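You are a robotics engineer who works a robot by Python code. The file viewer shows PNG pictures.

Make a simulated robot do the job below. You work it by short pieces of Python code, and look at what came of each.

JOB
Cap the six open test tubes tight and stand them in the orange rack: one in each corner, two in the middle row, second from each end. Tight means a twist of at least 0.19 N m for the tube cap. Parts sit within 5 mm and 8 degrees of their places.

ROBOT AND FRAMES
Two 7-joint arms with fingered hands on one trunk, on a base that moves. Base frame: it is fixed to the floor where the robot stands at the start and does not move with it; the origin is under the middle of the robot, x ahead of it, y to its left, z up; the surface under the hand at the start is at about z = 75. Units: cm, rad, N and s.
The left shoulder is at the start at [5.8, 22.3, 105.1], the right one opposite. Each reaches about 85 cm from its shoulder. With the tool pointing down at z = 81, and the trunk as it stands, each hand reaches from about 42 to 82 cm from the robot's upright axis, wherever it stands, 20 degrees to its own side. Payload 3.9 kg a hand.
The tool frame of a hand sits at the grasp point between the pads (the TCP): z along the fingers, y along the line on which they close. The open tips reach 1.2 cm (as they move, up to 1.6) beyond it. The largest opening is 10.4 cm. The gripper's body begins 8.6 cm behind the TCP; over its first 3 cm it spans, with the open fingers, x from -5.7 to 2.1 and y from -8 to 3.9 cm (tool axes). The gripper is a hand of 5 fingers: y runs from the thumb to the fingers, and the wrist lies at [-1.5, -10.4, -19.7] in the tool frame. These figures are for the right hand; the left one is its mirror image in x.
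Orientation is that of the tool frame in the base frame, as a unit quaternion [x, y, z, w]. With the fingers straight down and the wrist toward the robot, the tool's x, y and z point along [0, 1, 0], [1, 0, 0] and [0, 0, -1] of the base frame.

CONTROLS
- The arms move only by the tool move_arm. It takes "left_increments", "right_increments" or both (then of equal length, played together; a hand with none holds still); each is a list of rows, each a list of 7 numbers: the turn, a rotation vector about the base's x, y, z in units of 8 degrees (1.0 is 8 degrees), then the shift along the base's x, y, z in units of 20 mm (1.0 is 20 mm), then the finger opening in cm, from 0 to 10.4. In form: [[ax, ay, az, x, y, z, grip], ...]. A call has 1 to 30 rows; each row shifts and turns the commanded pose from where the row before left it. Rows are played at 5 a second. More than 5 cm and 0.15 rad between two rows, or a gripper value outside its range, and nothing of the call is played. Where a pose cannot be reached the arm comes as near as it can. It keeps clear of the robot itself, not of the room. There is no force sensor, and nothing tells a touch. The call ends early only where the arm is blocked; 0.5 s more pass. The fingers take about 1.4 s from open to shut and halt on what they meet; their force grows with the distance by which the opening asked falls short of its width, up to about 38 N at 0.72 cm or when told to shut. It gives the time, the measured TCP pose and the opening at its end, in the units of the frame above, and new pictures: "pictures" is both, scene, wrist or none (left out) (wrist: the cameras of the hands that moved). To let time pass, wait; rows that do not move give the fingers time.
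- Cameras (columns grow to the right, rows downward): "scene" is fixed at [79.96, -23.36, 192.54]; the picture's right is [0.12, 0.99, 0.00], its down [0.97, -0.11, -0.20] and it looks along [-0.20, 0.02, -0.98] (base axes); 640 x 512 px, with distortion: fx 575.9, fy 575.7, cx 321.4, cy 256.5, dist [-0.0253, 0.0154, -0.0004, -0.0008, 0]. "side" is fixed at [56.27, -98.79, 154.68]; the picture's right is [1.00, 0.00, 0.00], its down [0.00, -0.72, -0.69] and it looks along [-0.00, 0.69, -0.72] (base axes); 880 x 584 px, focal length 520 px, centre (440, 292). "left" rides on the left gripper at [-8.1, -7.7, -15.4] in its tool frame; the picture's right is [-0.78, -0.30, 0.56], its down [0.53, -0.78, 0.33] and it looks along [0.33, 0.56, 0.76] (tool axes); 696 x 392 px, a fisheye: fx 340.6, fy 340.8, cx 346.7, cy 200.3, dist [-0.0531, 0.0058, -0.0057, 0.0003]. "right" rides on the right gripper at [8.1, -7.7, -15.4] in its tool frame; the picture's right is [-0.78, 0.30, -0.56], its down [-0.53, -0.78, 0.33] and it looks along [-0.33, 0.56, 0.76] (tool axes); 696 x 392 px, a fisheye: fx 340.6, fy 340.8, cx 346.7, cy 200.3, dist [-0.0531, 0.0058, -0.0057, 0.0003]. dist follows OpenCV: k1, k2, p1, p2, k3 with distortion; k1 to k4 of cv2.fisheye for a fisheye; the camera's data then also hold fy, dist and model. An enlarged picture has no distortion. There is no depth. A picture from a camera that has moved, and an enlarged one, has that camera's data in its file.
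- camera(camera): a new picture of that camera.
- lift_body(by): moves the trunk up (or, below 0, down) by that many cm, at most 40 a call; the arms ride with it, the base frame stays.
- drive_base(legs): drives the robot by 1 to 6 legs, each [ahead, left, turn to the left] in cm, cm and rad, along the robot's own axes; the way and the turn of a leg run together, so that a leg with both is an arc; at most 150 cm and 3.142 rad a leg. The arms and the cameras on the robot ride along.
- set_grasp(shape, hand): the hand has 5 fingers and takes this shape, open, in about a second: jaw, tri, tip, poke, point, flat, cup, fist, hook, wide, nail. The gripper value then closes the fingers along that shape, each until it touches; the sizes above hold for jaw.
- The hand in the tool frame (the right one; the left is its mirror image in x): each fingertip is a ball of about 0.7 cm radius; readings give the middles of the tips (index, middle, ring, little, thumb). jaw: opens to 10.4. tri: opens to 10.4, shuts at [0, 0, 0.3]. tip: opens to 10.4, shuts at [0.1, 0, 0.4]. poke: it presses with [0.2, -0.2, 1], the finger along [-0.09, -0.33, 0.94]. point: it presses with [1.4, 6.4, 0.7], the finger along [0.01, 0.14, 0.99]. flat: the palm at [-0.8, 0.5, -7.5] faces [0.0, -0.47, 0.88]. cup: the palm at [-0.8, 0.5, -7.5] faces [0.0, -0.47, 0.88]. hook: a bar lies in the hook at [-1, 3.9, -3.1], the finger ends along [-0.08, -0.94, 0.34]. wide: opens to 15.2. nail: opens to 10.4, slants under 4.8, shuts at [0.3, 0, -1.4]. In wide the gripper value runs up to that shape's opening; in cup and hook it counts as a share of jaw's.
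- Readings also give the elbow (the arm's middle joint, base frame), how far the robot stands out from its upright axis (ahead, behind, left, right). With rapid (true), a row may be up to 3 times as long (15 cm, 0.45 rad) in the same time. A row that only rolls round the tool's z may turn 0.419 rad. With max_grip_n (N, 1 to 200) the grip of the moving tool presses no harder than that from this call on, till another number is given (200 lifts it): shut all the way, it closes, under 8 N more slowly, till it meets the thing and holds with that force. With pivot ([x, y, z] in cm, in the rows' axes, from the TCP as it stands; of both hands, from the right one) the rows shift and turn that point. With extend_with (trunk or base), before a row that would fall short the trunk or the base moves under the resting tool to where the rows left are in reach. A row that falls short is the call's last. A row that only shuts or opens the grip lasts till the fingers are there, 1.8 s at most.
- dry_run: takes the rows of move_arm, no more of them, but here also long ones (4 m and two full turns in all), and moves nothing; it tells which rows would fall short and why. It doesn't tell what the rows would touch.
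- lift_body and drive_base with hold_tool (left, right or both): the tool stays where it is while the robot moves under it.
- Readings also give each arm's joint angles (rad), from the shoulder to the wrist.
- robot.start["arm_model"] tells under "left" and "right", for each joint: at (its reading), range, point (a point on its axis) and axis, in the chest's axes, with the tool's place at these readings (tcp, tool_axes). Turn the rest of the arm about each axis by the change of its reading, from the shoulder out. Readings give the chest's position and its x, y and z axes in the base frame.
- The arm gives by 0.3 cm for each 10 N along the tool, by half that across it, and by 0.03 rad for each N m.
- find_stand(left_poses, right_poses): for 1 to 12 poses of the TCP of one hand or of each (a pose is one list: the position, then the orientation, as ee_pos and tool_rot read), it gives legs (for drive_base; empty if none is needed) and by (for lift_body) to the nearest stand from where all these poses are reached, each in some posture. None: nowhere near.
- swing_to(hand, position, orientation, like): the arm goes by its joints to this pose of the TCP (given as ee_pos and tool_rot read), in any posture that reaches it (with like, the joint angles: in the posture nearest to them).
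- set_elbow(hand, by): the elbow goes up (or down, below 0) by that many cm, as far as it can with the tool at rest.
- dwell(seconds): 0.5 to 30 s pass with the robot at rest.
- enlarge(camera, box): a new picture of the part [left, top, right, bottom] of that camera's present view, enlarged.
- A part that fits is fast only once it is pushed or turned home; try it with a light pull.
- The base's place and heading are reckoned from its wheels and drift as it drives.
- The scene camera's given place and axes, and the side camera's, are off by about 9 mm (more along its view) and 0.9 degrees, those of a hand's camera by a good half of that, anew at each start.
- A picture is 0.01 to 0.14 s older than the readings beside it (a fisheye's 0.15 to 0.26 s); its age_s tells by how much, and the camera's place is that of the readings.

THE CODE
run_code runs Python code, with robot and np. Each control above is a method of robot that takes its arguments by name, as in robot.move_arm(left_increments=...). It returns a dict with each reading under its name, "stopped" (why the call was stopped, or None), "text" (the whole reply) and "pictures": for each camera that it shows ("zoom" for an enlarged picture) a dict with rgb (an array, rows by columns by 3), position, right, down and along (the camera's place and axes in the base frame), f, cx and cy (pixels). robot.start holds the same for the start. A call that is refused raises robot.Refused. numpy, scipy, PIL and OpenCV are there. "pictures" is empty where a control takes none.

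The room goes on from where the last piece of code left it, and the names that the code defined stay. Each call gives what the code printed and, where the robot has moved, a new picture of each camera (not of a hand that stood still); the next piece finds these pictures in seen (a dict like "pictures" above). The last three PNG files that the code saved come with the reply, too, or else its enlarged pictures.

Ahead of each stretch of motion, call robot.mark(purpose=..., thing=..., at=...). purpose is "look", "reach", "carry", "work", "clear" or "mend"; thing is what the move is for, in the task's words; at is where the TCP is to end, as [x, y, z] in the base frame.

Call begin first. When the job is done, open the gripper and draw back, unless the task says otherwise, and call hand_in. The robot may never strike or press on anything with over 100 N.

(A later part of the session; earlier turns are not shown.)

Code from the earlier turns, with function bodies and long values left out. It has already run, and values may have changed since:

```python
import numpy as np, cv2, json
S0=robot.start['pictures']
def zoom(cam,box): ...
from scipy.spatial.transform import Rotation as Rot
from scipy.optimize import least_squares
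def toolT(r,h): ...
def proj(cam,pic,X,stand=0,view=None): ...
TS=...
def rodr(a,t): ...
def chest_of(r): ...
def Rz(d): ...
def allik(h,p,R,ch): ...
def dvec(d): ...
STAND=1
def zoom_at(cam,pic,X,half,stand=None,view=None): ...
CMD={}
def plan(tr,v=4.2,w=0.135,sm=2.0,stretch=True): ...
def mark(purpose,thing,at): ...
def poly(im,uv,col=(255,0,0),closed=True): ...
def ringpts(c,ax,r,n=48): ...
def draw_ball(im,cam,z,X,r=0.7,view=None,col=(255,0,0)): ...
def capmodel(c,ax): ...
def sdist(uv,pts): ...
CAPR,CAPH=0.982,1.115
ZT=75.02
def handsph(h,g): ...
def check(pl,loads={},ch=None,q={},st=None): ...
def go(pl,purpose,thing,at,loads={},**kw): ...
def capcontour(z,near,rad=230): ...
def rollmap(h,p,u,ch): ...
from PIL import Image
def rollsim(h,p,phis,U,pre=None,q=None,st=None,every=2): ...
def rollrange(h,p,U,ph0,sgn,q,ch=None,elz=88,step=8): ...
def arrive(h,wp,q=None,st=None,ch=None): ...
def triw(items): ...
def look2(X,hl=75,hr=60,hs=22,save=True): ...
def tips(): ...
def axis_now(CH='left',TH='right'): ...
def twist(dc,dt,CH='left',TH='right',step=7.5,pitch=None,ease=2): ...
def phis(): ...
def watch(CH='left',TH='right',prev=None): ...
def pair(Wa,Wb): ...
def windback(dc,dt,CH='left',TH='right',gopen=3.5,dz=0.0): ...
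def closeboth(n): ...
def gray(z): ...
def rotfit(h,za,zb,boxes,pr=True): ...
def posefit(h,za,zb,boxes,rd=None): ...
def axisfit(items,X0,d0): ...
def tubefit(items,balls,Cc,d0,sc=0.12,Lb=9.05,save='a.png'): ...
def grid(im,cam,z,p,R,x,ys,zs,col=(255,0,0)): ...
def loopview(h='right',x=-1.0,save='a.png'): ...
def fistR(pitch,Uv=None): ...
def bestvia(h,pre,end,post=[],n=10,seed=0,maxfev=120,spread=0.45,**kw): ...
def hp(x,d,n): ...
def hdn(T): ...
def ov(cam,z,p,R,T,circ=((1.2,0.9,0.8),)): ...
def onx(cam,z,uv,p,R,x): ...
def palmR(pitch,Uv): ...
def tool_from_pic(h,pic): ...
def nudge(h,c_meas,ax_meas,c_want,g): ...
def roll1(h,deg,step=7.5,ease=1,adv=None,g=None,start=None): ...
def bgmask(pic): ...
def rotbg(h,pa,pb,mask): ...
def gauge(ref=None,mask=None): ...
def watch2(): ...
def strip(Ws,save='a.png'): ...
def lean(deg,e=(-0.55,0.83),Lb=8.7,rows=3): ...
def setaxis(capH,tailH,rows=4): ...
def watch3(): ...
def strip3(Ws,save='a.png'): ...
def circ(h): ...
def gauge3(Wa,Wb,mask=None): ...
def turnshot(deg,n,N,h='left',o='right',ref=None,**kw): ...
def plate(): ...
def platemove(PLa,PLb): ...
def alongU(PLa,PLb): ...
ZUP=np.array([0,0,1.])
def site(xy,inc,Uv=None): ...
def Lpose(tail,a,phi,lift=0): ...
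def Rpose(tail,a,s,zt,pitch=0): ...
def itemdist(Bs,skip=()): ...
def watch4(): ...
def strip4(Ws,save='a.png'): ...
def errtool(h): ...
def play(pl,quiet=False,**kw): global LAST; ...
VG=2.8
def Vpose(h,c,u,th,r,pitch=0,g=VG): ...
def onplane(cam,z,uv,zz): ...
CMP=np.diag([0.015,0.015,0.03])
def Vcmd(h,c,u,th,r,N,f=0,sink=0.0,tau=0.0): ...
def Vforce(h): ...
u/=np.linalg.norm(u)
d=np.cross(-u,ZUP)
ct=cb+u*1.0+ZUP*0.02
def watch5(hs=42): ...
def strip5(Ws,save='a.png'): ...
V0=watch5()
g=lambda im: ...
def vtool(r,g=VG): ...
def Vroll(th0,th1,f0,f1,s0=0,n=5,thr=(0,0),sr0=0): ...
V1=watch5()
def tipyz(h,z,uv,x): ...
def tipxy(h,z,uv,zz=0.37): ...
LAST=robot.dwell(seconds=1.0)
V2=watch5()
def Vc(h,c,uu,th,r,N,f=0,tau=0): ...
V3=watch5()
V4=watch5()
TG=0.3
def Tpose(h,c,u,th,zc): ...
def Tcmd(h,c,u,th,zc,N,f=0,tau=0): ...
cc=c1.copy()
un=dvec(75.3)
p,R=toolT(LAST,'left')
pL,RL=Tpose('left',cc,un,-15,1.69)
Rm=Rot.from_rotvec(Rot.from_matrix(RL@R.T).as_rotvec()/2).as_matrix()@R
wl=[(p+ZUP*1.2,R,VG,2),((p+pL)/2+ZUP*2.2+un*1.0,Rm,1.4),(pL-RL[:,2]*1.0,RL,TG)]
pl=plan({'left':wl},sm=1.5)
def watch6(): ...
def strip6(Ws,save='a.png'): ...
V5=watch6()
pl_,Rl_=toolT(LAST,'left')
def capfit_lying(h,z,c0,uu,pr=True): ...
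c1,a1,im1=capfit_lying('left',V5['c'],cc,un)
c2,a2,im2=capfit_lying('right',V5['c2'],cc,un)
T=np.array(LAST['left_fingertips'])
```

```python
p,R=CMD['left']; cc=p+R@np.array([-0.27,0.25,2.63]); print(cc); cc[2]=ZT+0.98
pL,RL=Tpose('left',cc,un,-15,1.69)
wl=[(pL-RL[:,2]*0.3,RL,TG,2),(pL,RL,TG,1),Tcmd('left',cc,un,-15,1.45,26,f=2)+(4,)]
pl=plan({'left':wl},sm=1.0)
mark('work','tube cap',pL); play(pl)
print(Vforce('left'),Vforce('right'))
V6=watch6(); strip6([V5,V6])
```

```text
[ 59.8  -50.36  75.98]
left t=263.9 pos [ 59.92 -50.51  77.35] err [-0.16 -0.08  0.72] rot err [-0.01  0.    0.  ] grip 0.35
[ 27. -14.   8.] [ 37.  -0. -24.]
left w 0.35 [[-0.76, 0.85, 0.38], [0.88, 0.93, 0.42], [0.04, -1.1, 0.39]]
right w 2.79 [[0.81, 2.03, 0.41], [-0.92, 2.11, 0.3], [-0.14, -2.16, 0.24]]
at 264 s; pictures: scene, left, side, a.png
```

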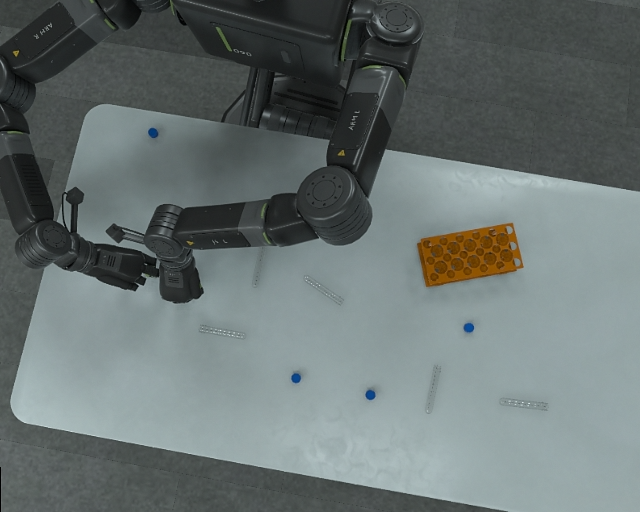

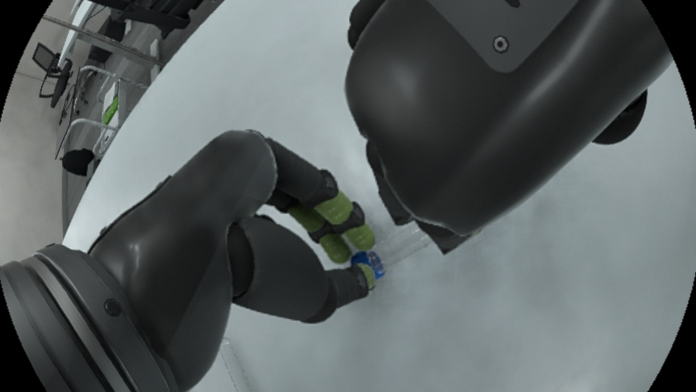

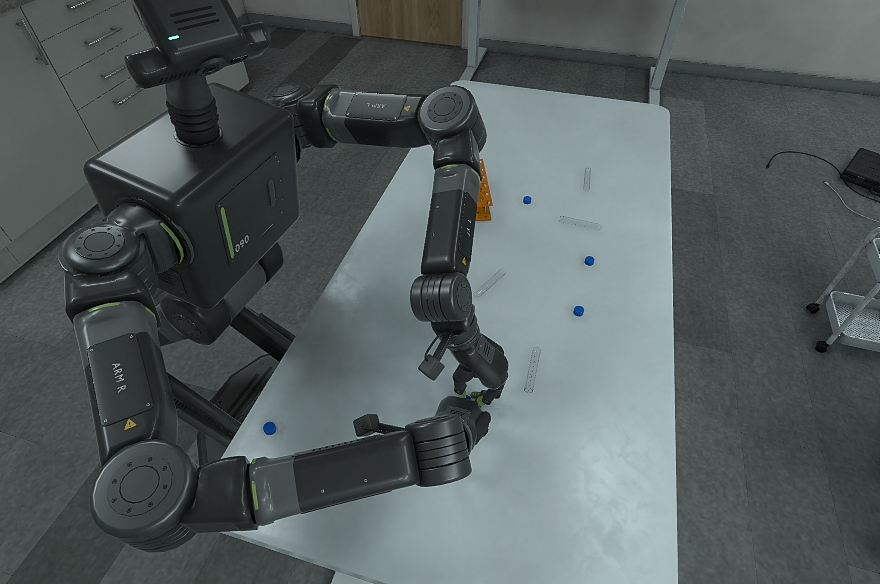

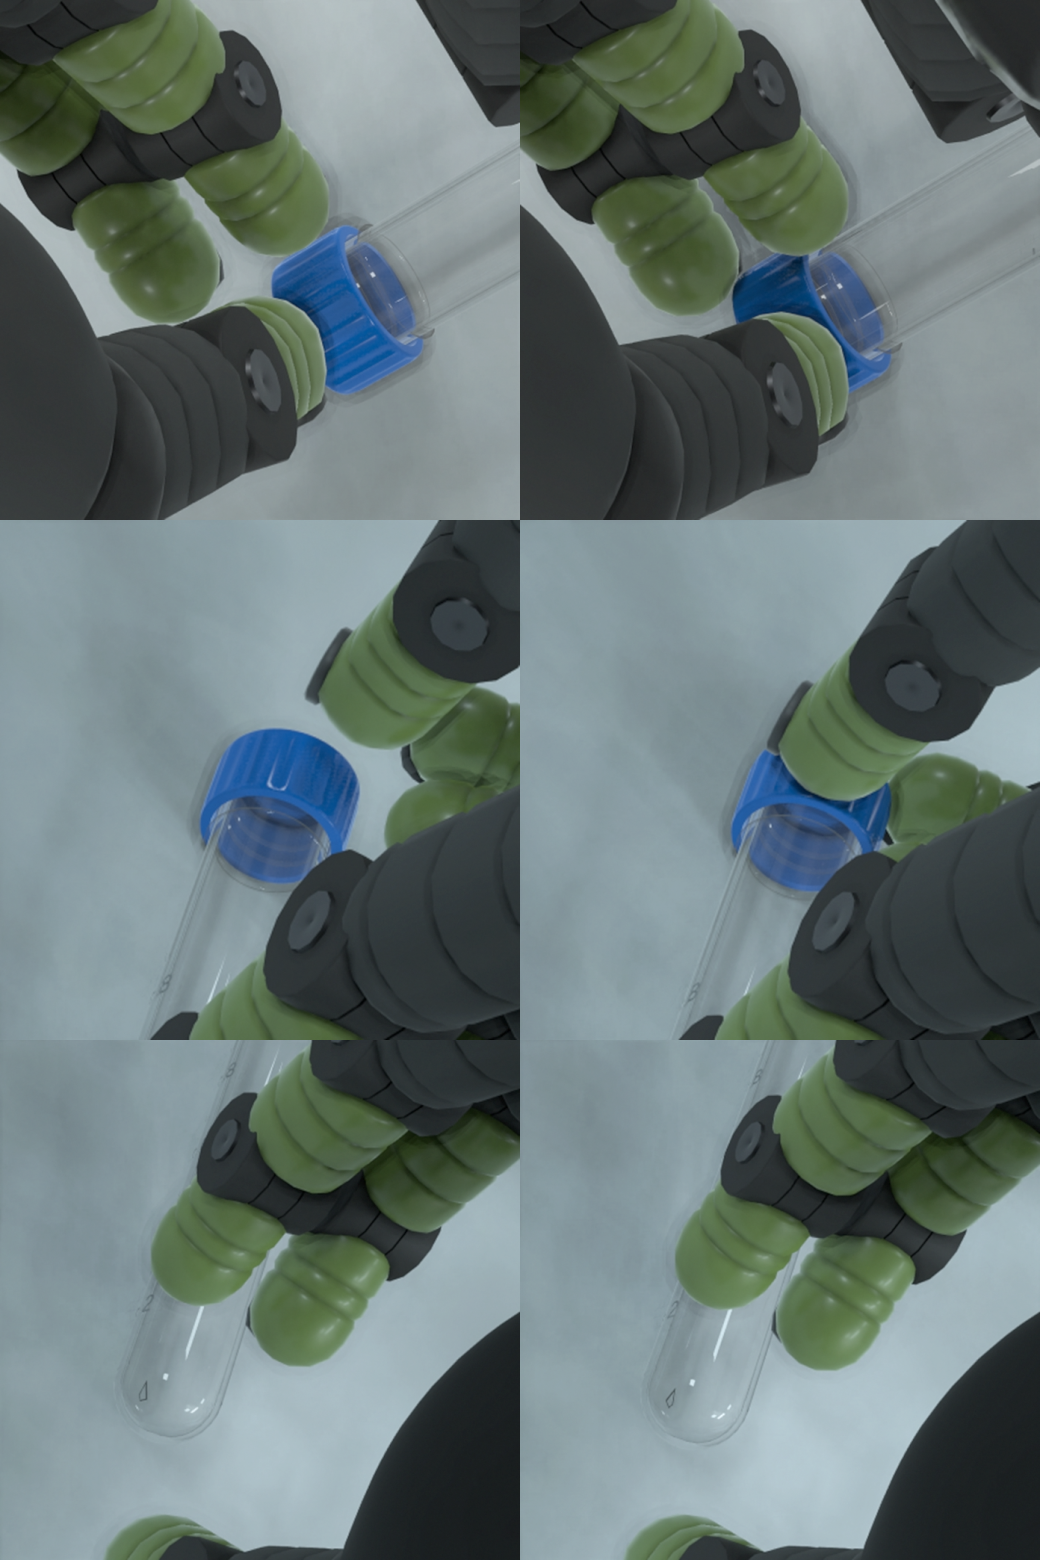

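```python
dn=np.cross(-un,ZUP)
def Troll(th0,th1,f0,f1,N,n=6,base=-15):
    ps=[(*CMD['left'],TG)]
    for t in np.arange(1,n+1)/n:
        f=f0+(f1-f0)*min(1,t*2); th=th0+(th1-th0)*t
        ps.append(Tcmd('left',cc+dn*0.98*np.radians(th-base),un,th,1.45,N,f))
    return {'left':ps}
pl=Troll(-15,5,2,16,28)
mark('work','tube cap',pl['left'][-1][0]); play(pl)
print(Vforce('left'),Vforce('right'))
V7=watch6(); strip6([V6,V7])
Image.fromarray(np.vstack([g(V6['R']['rgb']),g(V7['R']['rgb'])])).save('b.png')
```

```text
left t=265.7 pos [ 59.31 -50.03  77.47] err [0.12 0.17 0.84] rot err [-0.01 -0.01  0.  ] grip 0.22
[ 28.   7. -13.] [ 38.   4. -24.]
left w 0.22 [[-0.94, 1.04, 0.42], [0.8, 1.21, 0.52], [-0.02, -0.64, 0.24]]
right w 2.80 [[0.88, 2.09, 0.41], [-0.91, 2.01, 0.4], [-0.14, -2.16, 0.24]]
at 266 s; pictures: scene, left, side, a.png, b.png
```

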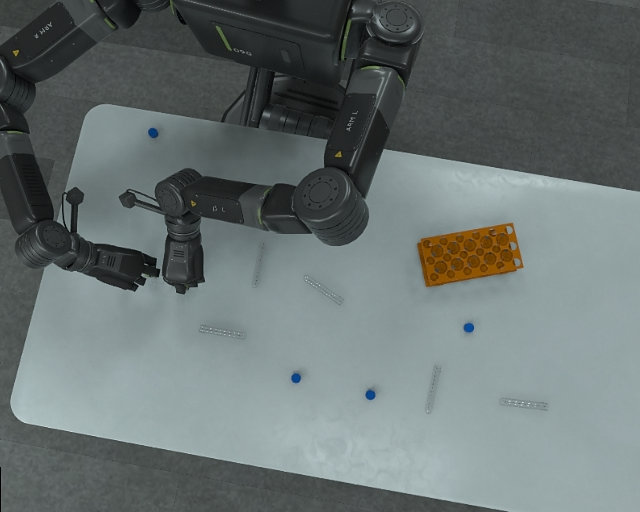

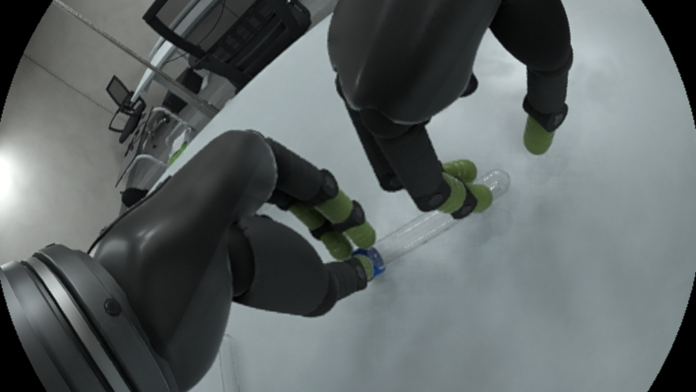

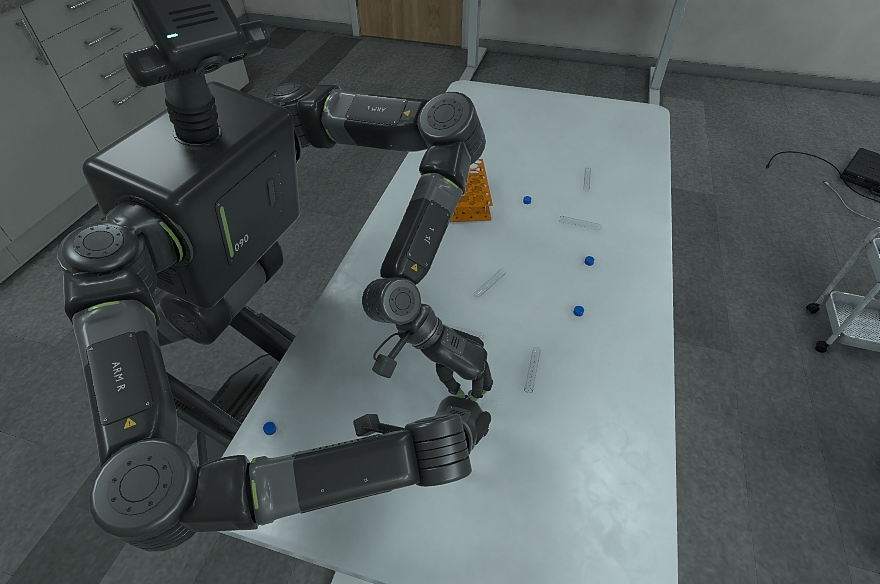

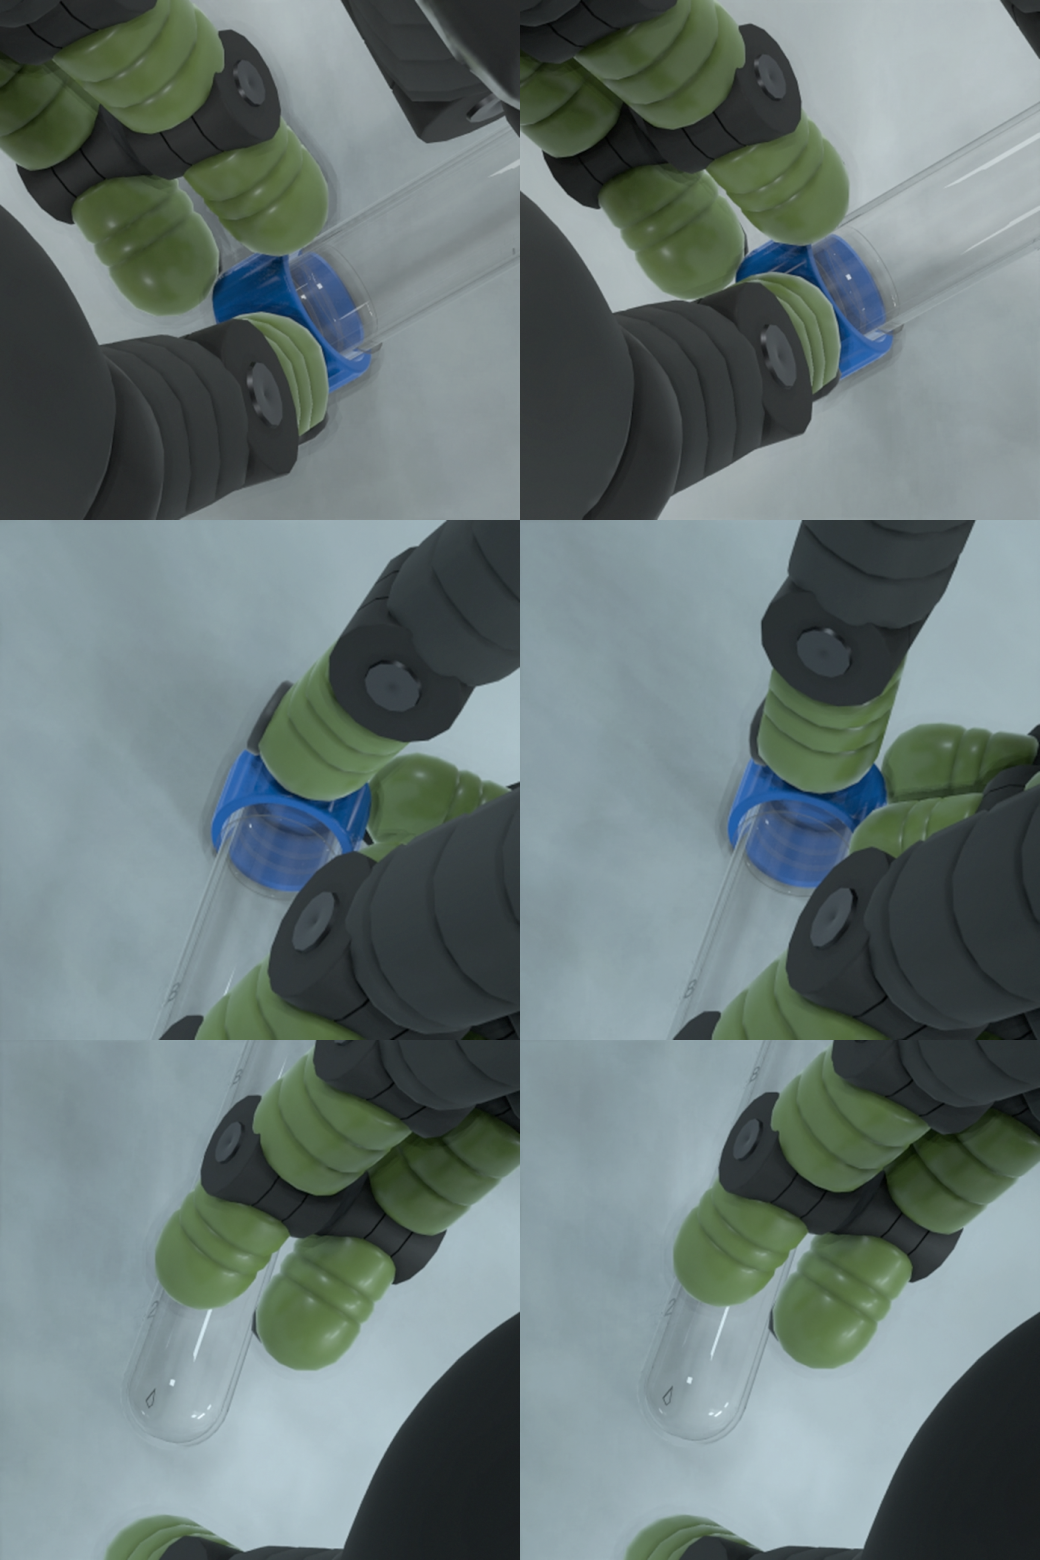

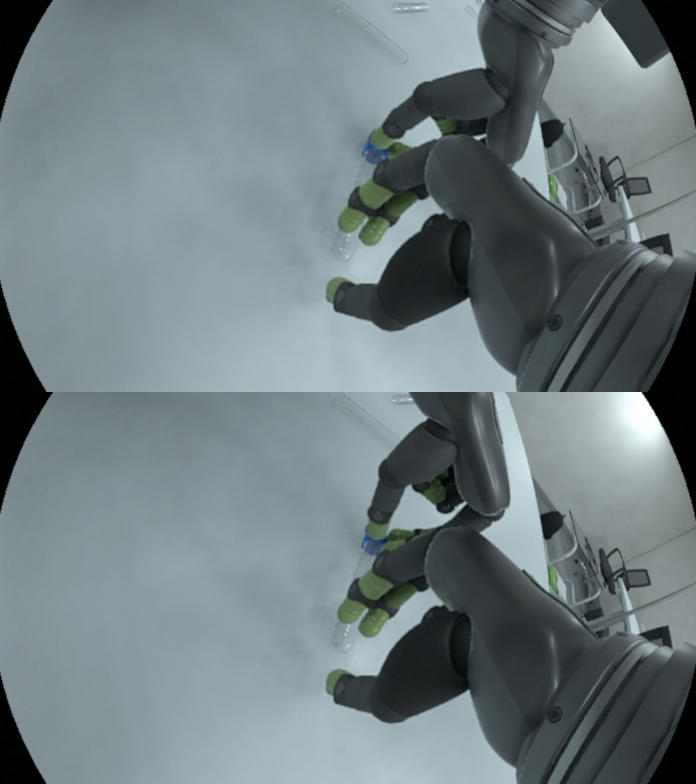

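```python
MK=np.zeros((392,696),np.uint8); cv2.fillPoly(MK,[np.array([(560,100),(680,110),(690,240),(640,240),(600,228),(565,195)])],1)
def gaugeR(Wa,Wb,yc=2.3,H=2.6):
    x,sd,rms=rotbg('right',Wa['R'],Wb['R'],MK); print('right give mrad (x,y,z)',x,'sd',sd,'rms %.1f'%rms); return x
gaugeR(V5,V6); gaugeR(V6,V7); gaugeR(V3,V4); gaugeR(V4,V5); gaugeR(V0,V1); gaugeR(V1,V2); gaugeR(V2,V3)
def unwrap(cam,z,c,a,r,ss,angs):
    """picture of the cylinder surface: rows along the axis, columns = angle from the top toward the rolling direction"""
    d_=np.cross(-a,ZUP); up=np.cross(d_,-a); t=np.radians(angs)
    X=c+ss[:,None,None]*a+r*(np.cos(t)[None,:,None]*up+np.sin(t)[None,:,None]*d_)
    uv=proj(cam,z,X.reshape(-1,3),STAND).reshape(len(ss),len(angs),2).astype(np.float32)
    return cv2.remap(z['rgb'],uv[...,0],uv[...,1],cv2.INTER_CUBIC)
angs=np.arange(-50,120,0.25); ims=[]
for W in(V5,V6,V7):
    sv=LAST; c,a,_=capfit_lying('right',W['c2'],cc,un)
    im=unwrap('right',W['c2'],c,a,0.975,np.linspace(0.6,-0.6,90),angs).astype(np.float32); G_=im.sum(2); hp=G_-cv2.GaussianBlur(G_,(0,0),12)
    ims.append(np.hstack([g(im),np.repeat(np.clip(128+hp*4,0,255)[...,None],3,2).astype(np.uint8)]))
im=np.vstack(ims)
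for x in range(-40,120,20): cv2.line(im,((x+50)*4,0),((x+50)*4,8),(255,0,0),1); cv2.line(im,(680+(x+50)*4,0),(680+(x+50)*4,8),(255,0,0),1)
Image.fromarray(im).save('a.png')
```

```text
right give mrad (x,y,z) [ 1.63 -0.66 -4.04] sd [0.3  0.24 0.06] rms 2.6
right give mrad (x,y,z) [ 1.81 -3.1   0.11] sd [0.3  0.24 0.05] rms 2.4
right give mrad (x,y,z) [-1.52 -2.24  3.37] sd [0.37 0.29 0.06] rms 2.9
right give mrad (x,y,z) [-0.46 -0.55  0.91] sd [0.38 0.3  0.07] rms 3.2
right give mrad (x,y,z) [10.46  1.24 -1.96] sd [1.16 0.92 0.19] rms 7.7
right give mrad (x,y,z) [-3.76 -1.11  1.25] sd [0.34 0.27 0.06] rms 2.9
right give mrad (x,y,z) [ 1.34 -2.96  0.28] sd [0.37 0.3  0.08] rms 3.0
right cap [ 59.86 -50.29  75.99] dir 75.2 cost 46.9
right cap [ 59.83 -50.2   75.99] dir 73.7 cost 22.8
right cap [ 59.79 -50.21  75.99] dir 74.8 cost 23.6
at 266 s; pictures: a.png
```

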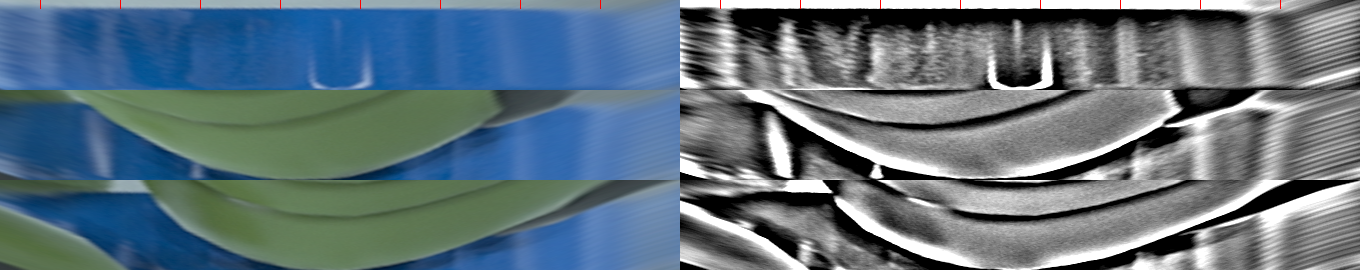

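```python
def Tstep(th1,s1,N,n=5):
    """to tilt th1 and sideways command offset s1 (cm from the first cap place)"""
    global TS
    ps=[(*CMD['left'],TG)]
    for t in np.arange(1,n+1)/n:
        th=TS[0]+(th1-TS[0])*t; s=TS[1]+(s1-TS[1])*t; N_=TS[2]+(N-TS[2])*t
        ps.append(Tcmd('left',cc+dn*s,un,th,1.45,N_,16))
    TS=(th1,s1,N); return {'left':ps}
TS=(5,0.98*np.radians(20),28)
pl=Tstep(13,0.34+0.45,29)
mark('work','tube cap',pl['left'][-1][0]); play(pl)
print(Vforce('left'),Vforce('right'))
V8=watch6(); strip6([V6,V7,V8]); gaugeR(V7,V8); gaugeR(V5,V8)
def ribs(Ws,save='b.png'):
    ims=[]
    for W in Ws:
        c,a,_=capfit_lying('right',W['c2'],cc,un)
        im=unwrap('right',W['c2'],c,a,0.975,np.linspace(0.6,-0.6,90),angs).astype(np.float32); G_=im.sum(2); hp=G_-cv2.GaussianBlur(G_,(0,0),12)
        ims.append(np.hstack([g(im),np.repeat(np.clip(128+hp*4,0,255)[...,None],3,2).astype(np.uint8)]))
    im=np.vstack(ims)
    for x in range(-40,120,20): cv2.line(im,((x+50)*4,0),((x+50)*4,8),(255,0,0),1); cv2.line(im,(680+(x+50)*4,0),(680+(x+50)*4,8),(255,0,0),1)
    Image.fromarray(im).save(save)
ribs([V6,V7,V8])
```

```text
left t=267.4 pos [ 58.84 -50.    77.29] err [0.23 0.05 0.66] rot err [-0.01 -0.02  0.  ] grip 0.66
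[25. 18. -7.] [ 32.   5. -11.]
left w 0.66 [[-0.89, 1.22, 0.54], [0.84, 1.42, 0.66], [0.03, -0.37, 0.01]]
right w 2.81 [[0.87, 2.28, 0.34], [-0.91, 2.01, 0.4], [-0.14, -2.16, 0.24]]
right give mrad (x,y,z) [-0.64  0.58  0.8 ] sd [0.26 0.21 0.05] rms 2.2
right give mrad (x,y,z) [ 2.62 -3.09 -3.07] sd [0.29 0.23 0.05] rms 2.5
right cap [ 59.83 -50.2   75.99] dir 73.7 cost 22.8
right cap [ 59.79 -50.21  75.99] dir 74.8 cost 23.6
right cap [ 59.74 -50.31  75.99] dir 74.8 cost 11.6
at 267 s; pictures: scene, left, side, a.png, b.png
```

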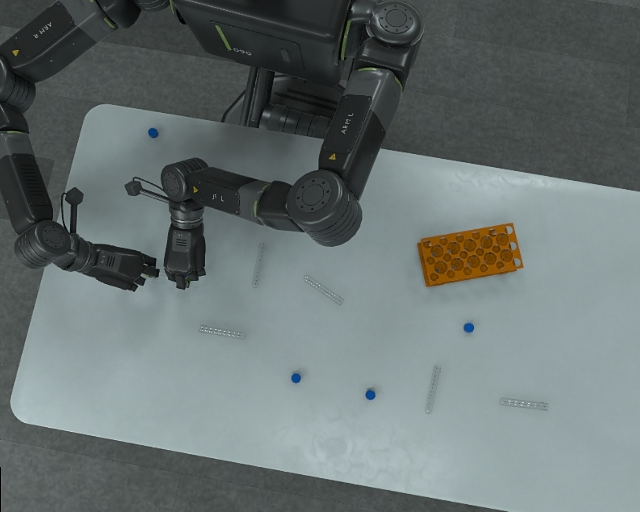

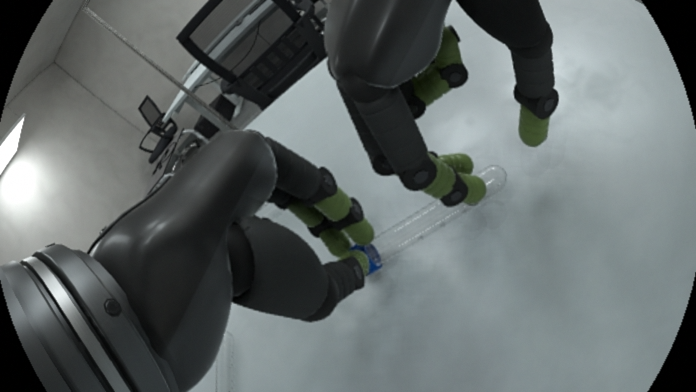

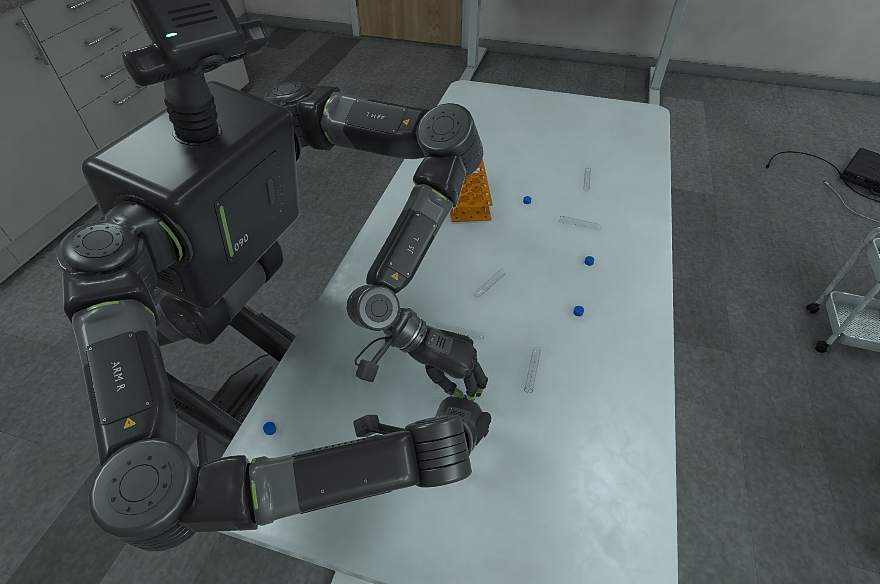

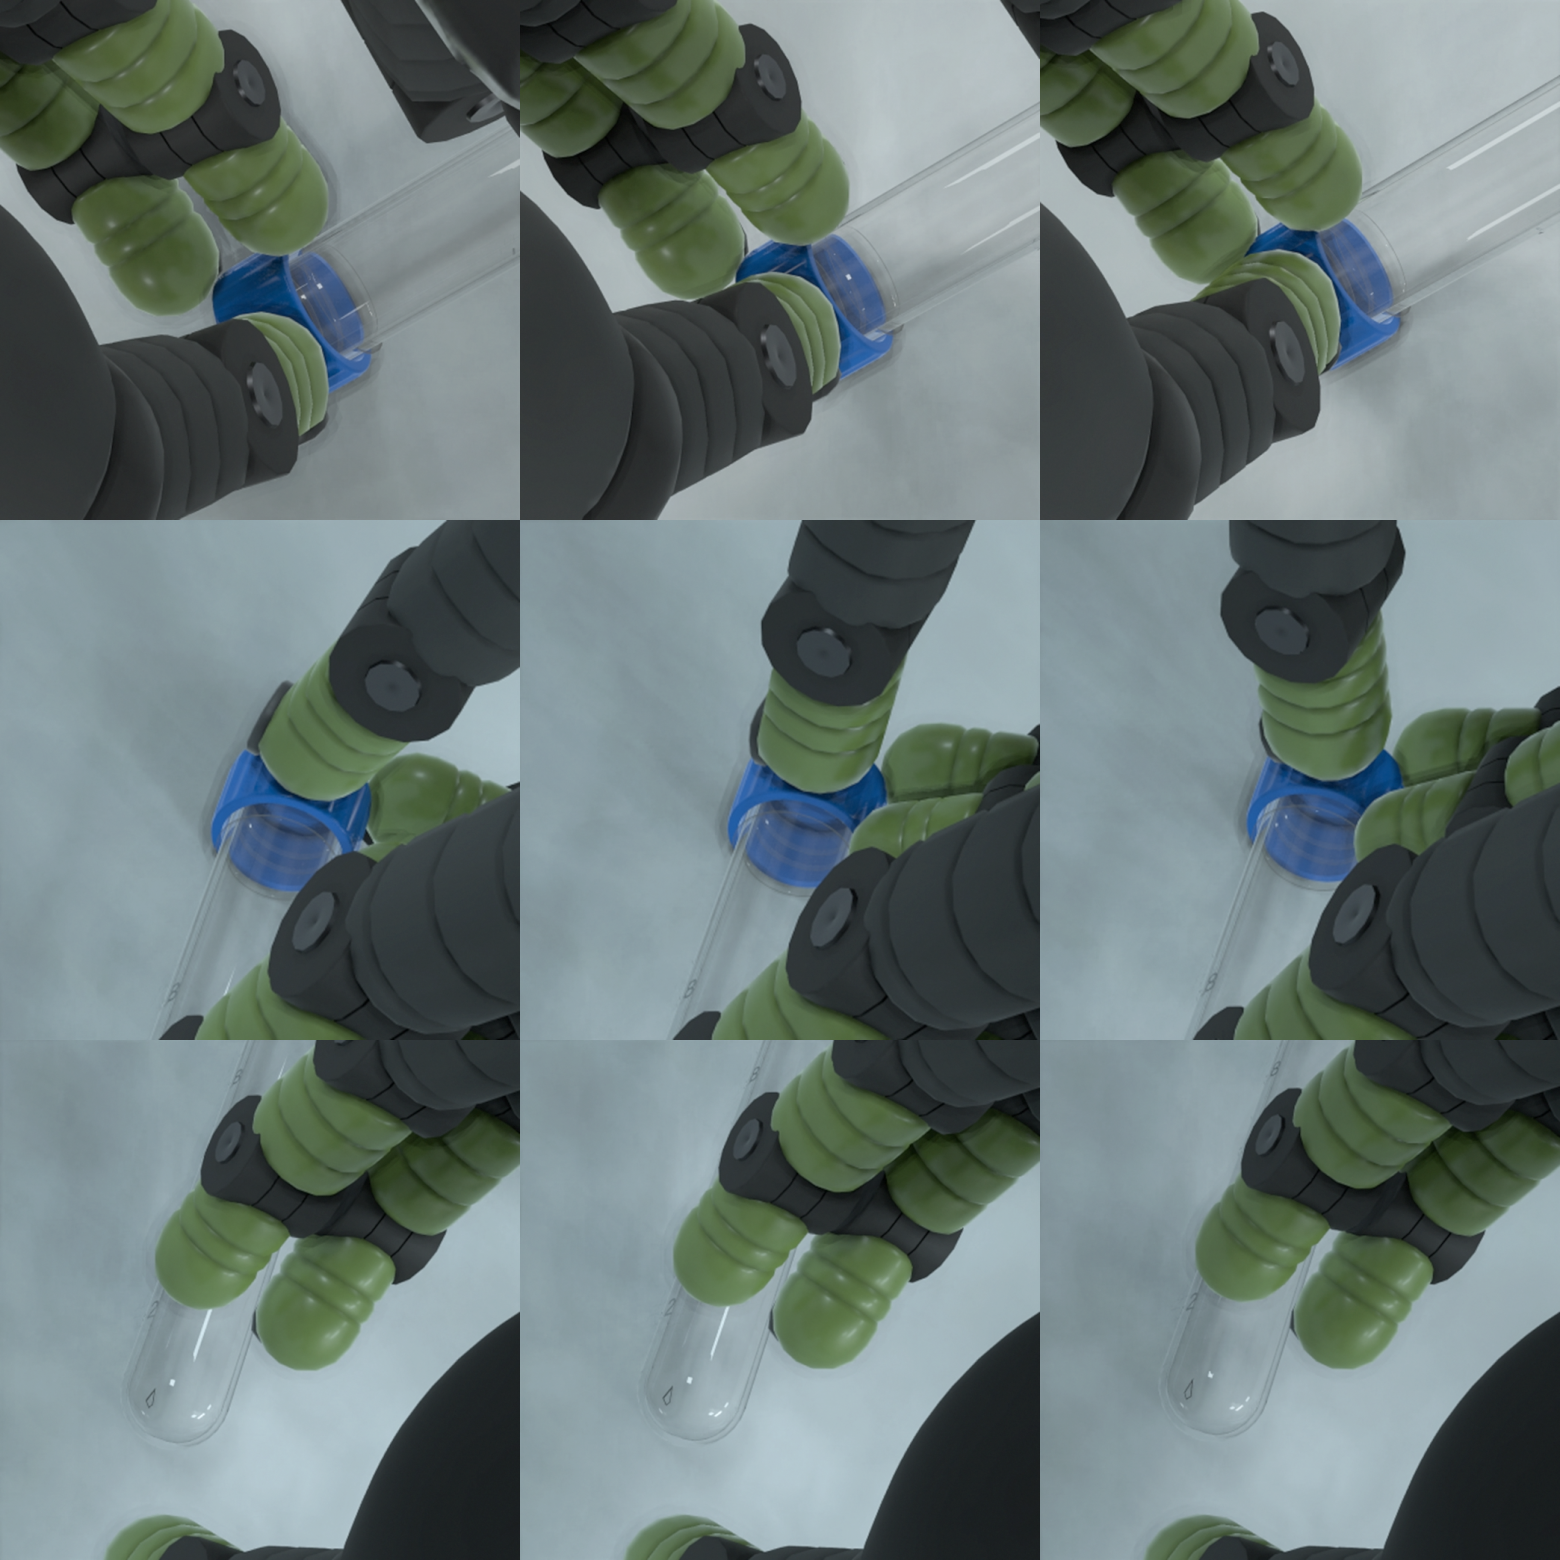

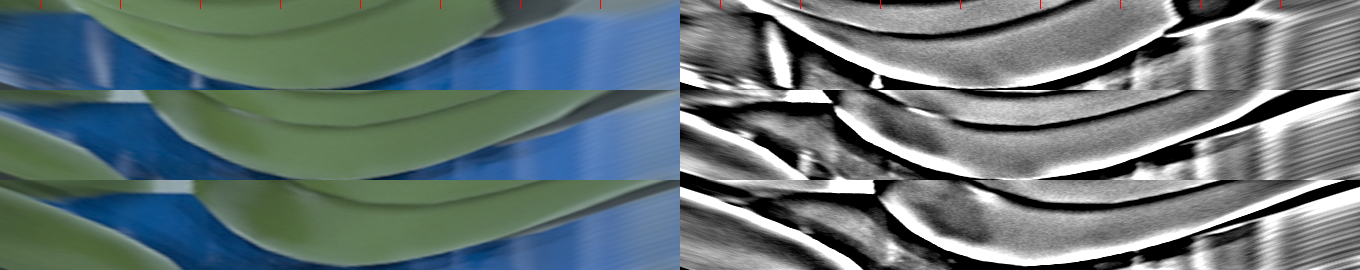

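```python
from scipy.ndimage import map_coordinates
def patchshift(cam,za,zb,X,half=1.5,e1=None,e2=None,show=False):
    """horizontal shift (along e1,e2) of the patch round world point X between two pictures of a fixed camera"""
    e1=dn if e1 is None else e1; e2=un if e2 is None else e2
    s=np.linspace(-half,half,90); Gd=X+s[:,None,None]*e1+s[None,:,None]*e2; Gd=Gd.reshape(-1,3)
    gr=lambda z:cv2.GaussianBlur(cv2.cvtColor(z['rgb'],cv2.COLOR_RGB2GRAY).astype(np.float32),(0,0),1.2); A,B_=gr(za),gr(zb)
    sm=lambda I,z,P_:map_coordinates(I,proj(cam,z,P_,STAND)[:,::-1].T,order=1,mode='nearest'); a=sm(A,za,Gd)
    def f(x):
        b=sm(B_,zb,Gd+x[0]*e1+x[1]*e2); M=np.c_[b,np.ones(len(b))]; return M@np.linalg.lstsq(M,a,rcond=None)[0]-a
    r=least_squares(f,np.zeros(2),jac=lambda x:np.stack([(f(x+e)-f(x-e))/0.02 for e in np.eye(2)*0.01],1),loss='soft_l1',f_scale=2)
    if show: return r.x,a.reshape(90,90)
    return r.x
pr_,Rr_=toolT(LAST,'right'); X=pr_+Rr_@np.array([0.5,3.2,-7.5]); X2=pr_+Rr_@np.array([0,4.3,-3.5])
Vs=[V0,V1,V2,V3,V4,V5,V6,V7,V8]
for i,W in enumerate(Vs):
    s1=patchshift('scene',V5['scene'],W['scene'],X,1.6); s2=patchshift('scene',V5['scene'],W['scene'],X2,1.3); x=rotbg('right',V5['R'],W['R'],MK)[0]
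    print(i,'knuckle',np.round(s1,3).tolist(),'pip',np.round(s2,3).tolist(),'rot',x)
im=V8['scene']['rgb'].copy()
for Y in(X,X2): cv2.circle(im,tuple(int(v) for v in proj('scene',V8['scene'],Y,STAND)[0]),40,(255,0,0),1)
Image.fromarray(g(im)).save('a.png')
```

```text
0 knuckle [0.274, -0.199] pip [0.24, -0.146] rot [-6.15  5.84 -3.75]
1 knuckle [0.208, -0.224] pip [0.176, -0.095] rot [ 4.51  6.86 -5.79]
2 knuckle [0.178, -0.179] pip [0.177, -0.04] rot [ 0.78  5.7  -4.54]
3 knuckle [0.12, 0.038] pip [0.071, 0.042] rot [ 2.29  2.63 -4.29]
4 knuckle [0.055, -0.008] pip [0.011, 0.043] rot [ 0.53  0.51 -0.87]
5 knuckle [0.0, 0.0] pip [0.0, 0.0] rot [0. 0. 0.]
6 knuckle [0.142, 0.092] pip [0.073, 0.086] rot [ 1.63 -0.66 -4.04]
7 knuckle [0.118, 0.084] pip [0.079, 0.119] rot [ 3.61 -3.94 -3.93]
8 knuckle [0.072, -0.014] pip [0.03, 0.053] rot [ 2.62 -3.09 -3.07]
at 267 s; pictures: a.png
```

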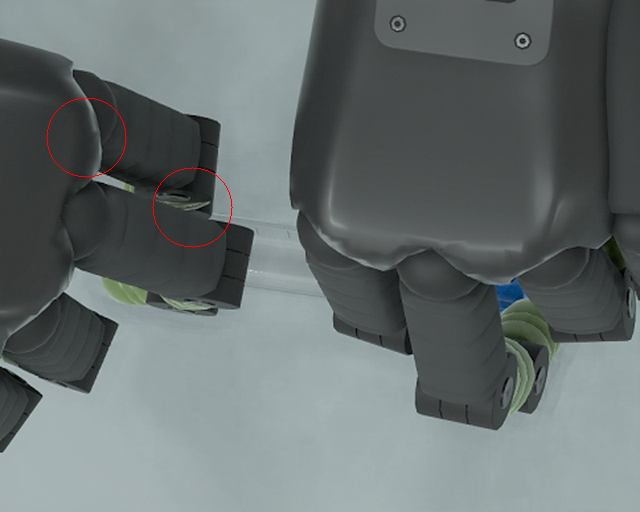

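```python
def Rstep(th1,s1,N,n=5):
    global RS
    ps=[(*CMD['right'],VG)]
    for t in np.arange(1,n+1)/n:
        th=RS[0]+(th1-RS[0])*t; s=RS[1]+(s1-RS[1])*t; N_=RS[2]+(N-RS[2])*t
        ps.append(Vcmd('right',ct+d*s,u,th,0.775,N_,-16))
    RS=(th1,s1,N); return {'right':ps}
RS=(0,0,38)
pl=Rstep(-18,-0.45,40); check(pl)
mark('work','test tube',pl['right'][-1][0]); play(pl)
print(Vforce('left'),Vforce('right'))
V9=watch6(); strip6([V8,V9])
MKL=np.zeros((392,696),np.uint8); cv2.fillPoly(MKL,[np.array([(10,130),(60,10),(310,3),(300,40),(215,110),(150,165),(110,205),(60,225),(8,235)])],1)
print(rotbg('left',V8['L'],V9['L'],MKL))
Image.fromarray(np.vstack([g(V8['L']['rgb']),g(V9['L']['rgb'])])).save('b.png')
```

```text
right: arm-table 15.6 hand-table -0.0 rack 53.2(row 0) joint margin 0.52(j6) maxdq 0.10 ikerr 0.000 end q [ 1.52  0.52 -1.5   0.98  2.12 -1.48 -1.18] elbow [ 32. -72.  99.]
left-right clearance [2.  2.  2.  2.1 2.2 2.3]
right t=268.9 pos [ 57.59 -59.76  77.44] err [-0.01  0.21  0.98] rot err [ 0.02 -0.01  0.01] grip 2.76
[22. 16. -7.] [ 36. -13. -13.]
left w 0.66 [[-0.87, 1.43, 0.52], [0.79, 1.62, 0.64], [-0.03, -0.29, 0.05]]
right w 2.76 [[0.86, 2.09, 0.37], [-0.81, 2.08, 0.3], [-0.14, -2.16, 0.24]]
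(array([ 2.4 , -8.45,  2.87]), array([0.08, 0.13, 0.06]), np.float64(3.027219435433813))
at 269 s; pictures: scene, right, side, a.png, b.png
```

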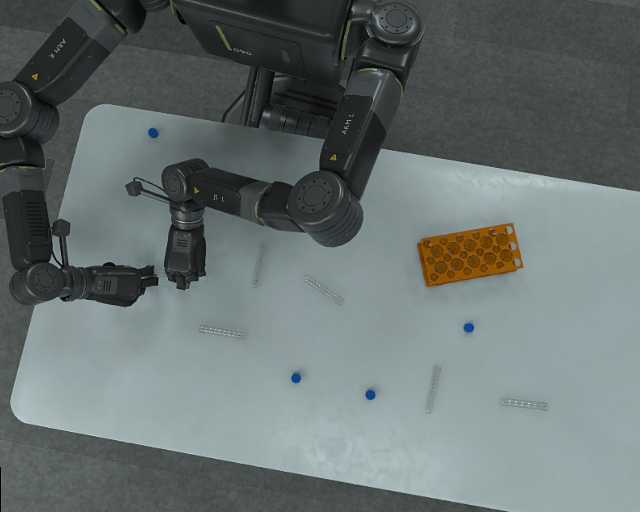

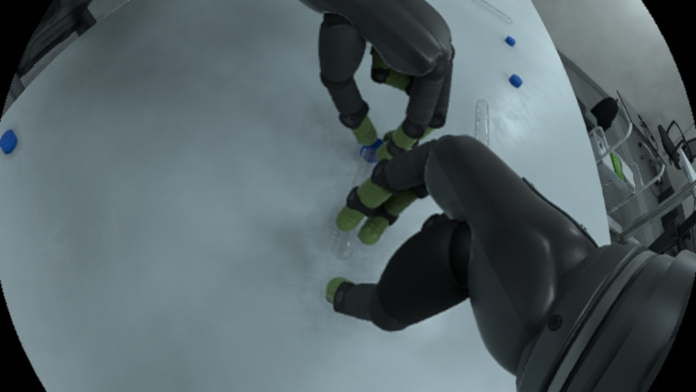

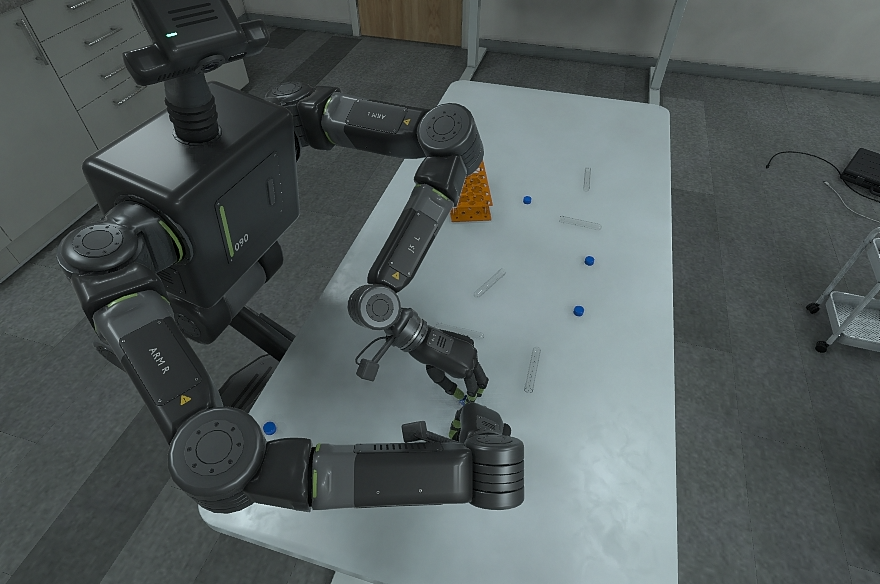

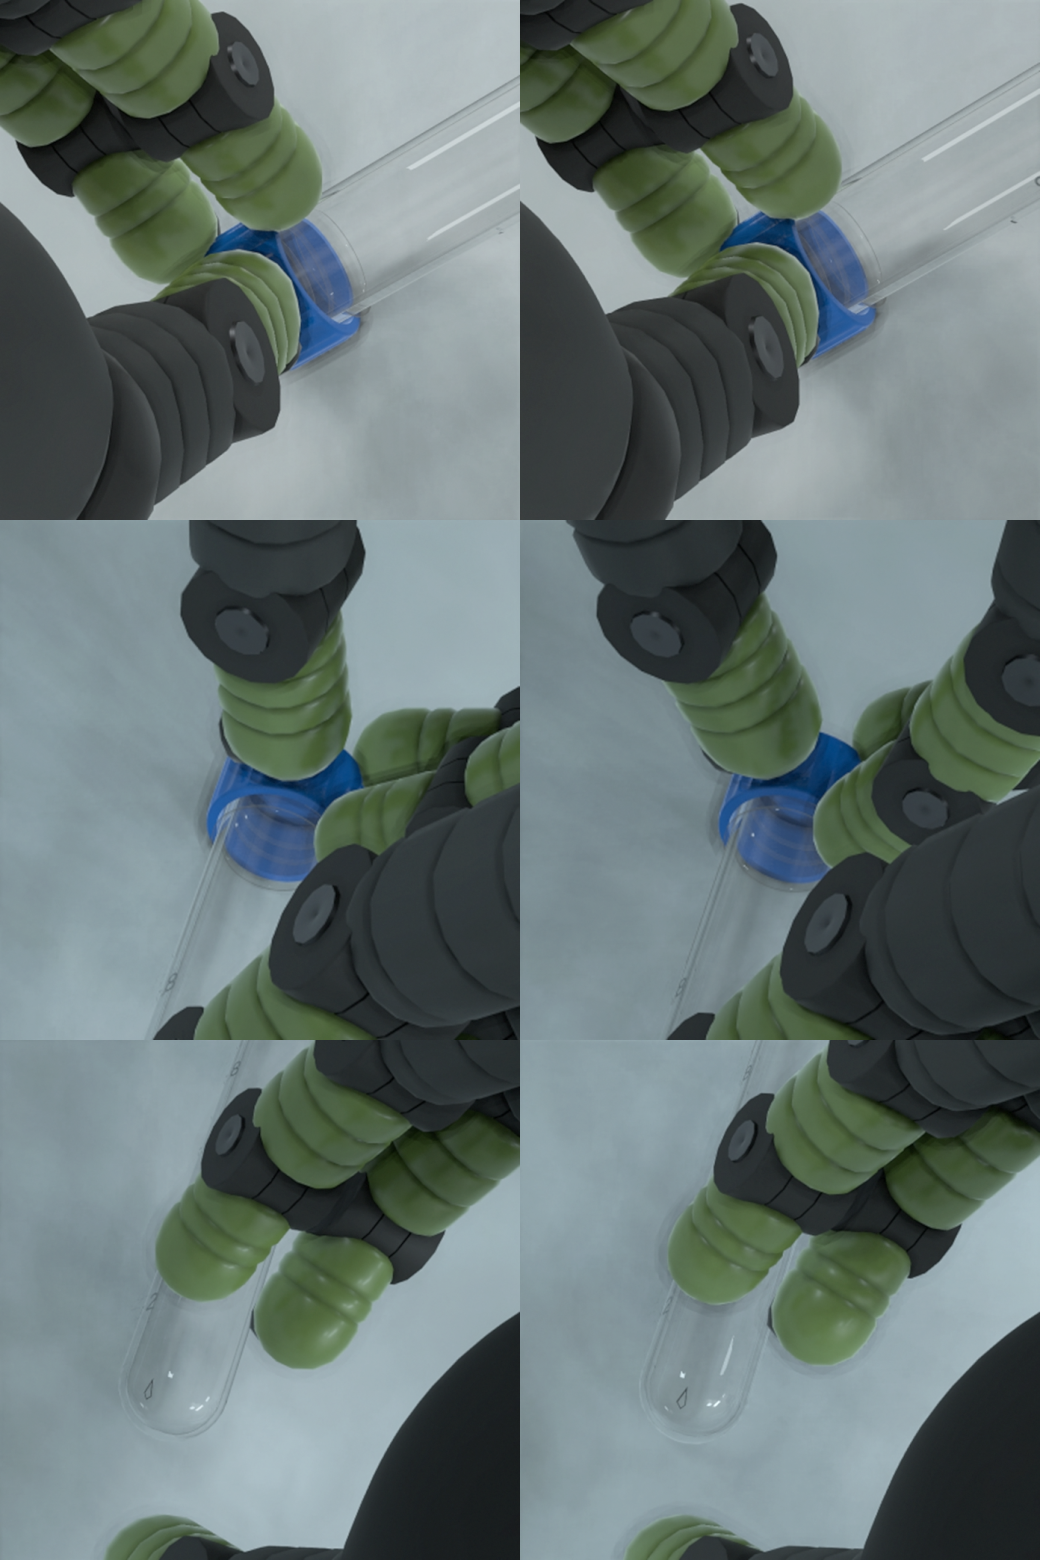

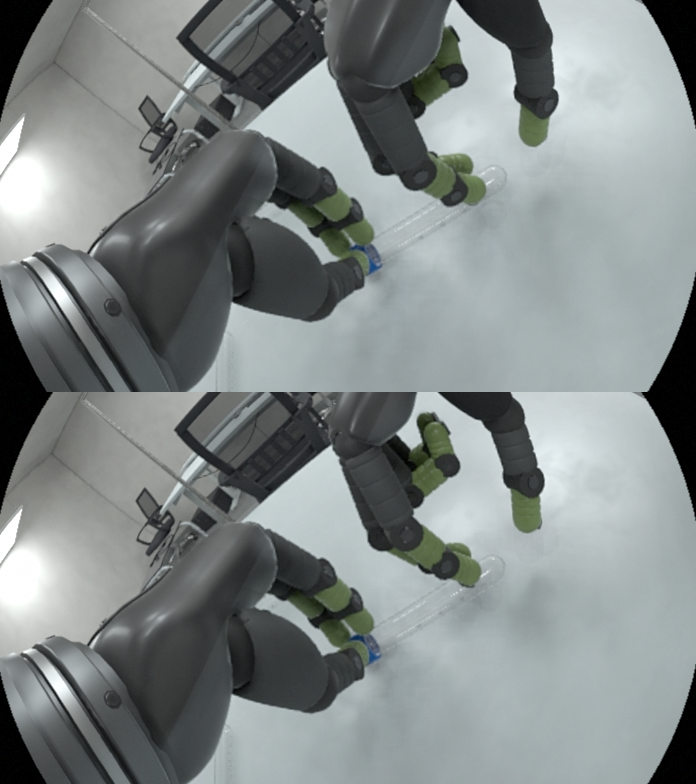

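```python
pl=Rstep(-24,-0.85,43,n=4); pl.update(Tstep(13,0.79,36,n=4)); check(pl)
mark('work','test tube',pl['right'][-1][0]); play(pl)
print(Vforce('left'),Vforce('right'))
def watch7():
    o=watch6(); o['m']=zoom('left',[365,165,515,315]); o['side']=zoom_at('side',S0['side'],(cc+ct)/2+ZUP*5,40); o['scene2']=zoom_at('scene',S0['scene'],(cc+ct)/2+ZUP*5,50); o['cmd']=dict(CMD); return o
V10=watch7(); strip6([V8,V9,V10])
print(rotbg('left',V9['L'],V10['L'],MKL))
Image.fromarray(np.hstack([g(V10['m']['rgb']),g(V10['side']['rgb'][:,:]).repeat(1,0)[:584].copy()]) if False else g(V10['m']['rgb'])).save('b.png')
```

```text
left: arm-table 13.9 hand-table 0.0 rack 27.0(row 4) joint margin 0.38(j2) maxdq 0.00 ikerr 0.000 end q [ 1.83 -0.02 -2.05  1.72  0.78 -1.45  2.11] elbow [ 57. -21. 107.]
right: arm-table 14.7 hand-table -0.2 rack 53.8(row 0) joint margin 0.39(j6) maxdq 0.06 ikerr 0.000 end q [ 1.52  0.41 -1.49  0.77  2.14 -1.61 -1.21] elbow [ 34. -69.  99.]
left-right clearance [2.3 2.4 2.4 2.5 2.6]
right t=270.5 pos [ 58.05 -59.86  77.45] err [-0.05  0.26  1.08] rot err [ 0.03 -0.01  0.01] grip 2.86
left t=270.5 pos [ 58.86 -49.99  77.12] err [0.23 0.06 0.7 ] rot err [-0.01 -0.02  0.01] grip 0.81
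[26. 18. -8.] [ 43. -21. -15.]
left w 0.81 [[-0.97, 1.55, 0.48], [0.81, 1.73, 0.69], [-0.03, -0.29, 0.05]]
right w 2.86 [[0.9, 2.19, 0.44], [-0.89, 2.21, 0.4], [-0.14, -2.16, 0.24]]
(array([-0.99,  0.68, -0.78]), array([0.08, 0.14, 0.06]), np.float64(2.8403119904663763))
at 270 s; pictures: scene, right, side, a.png, b.png
```

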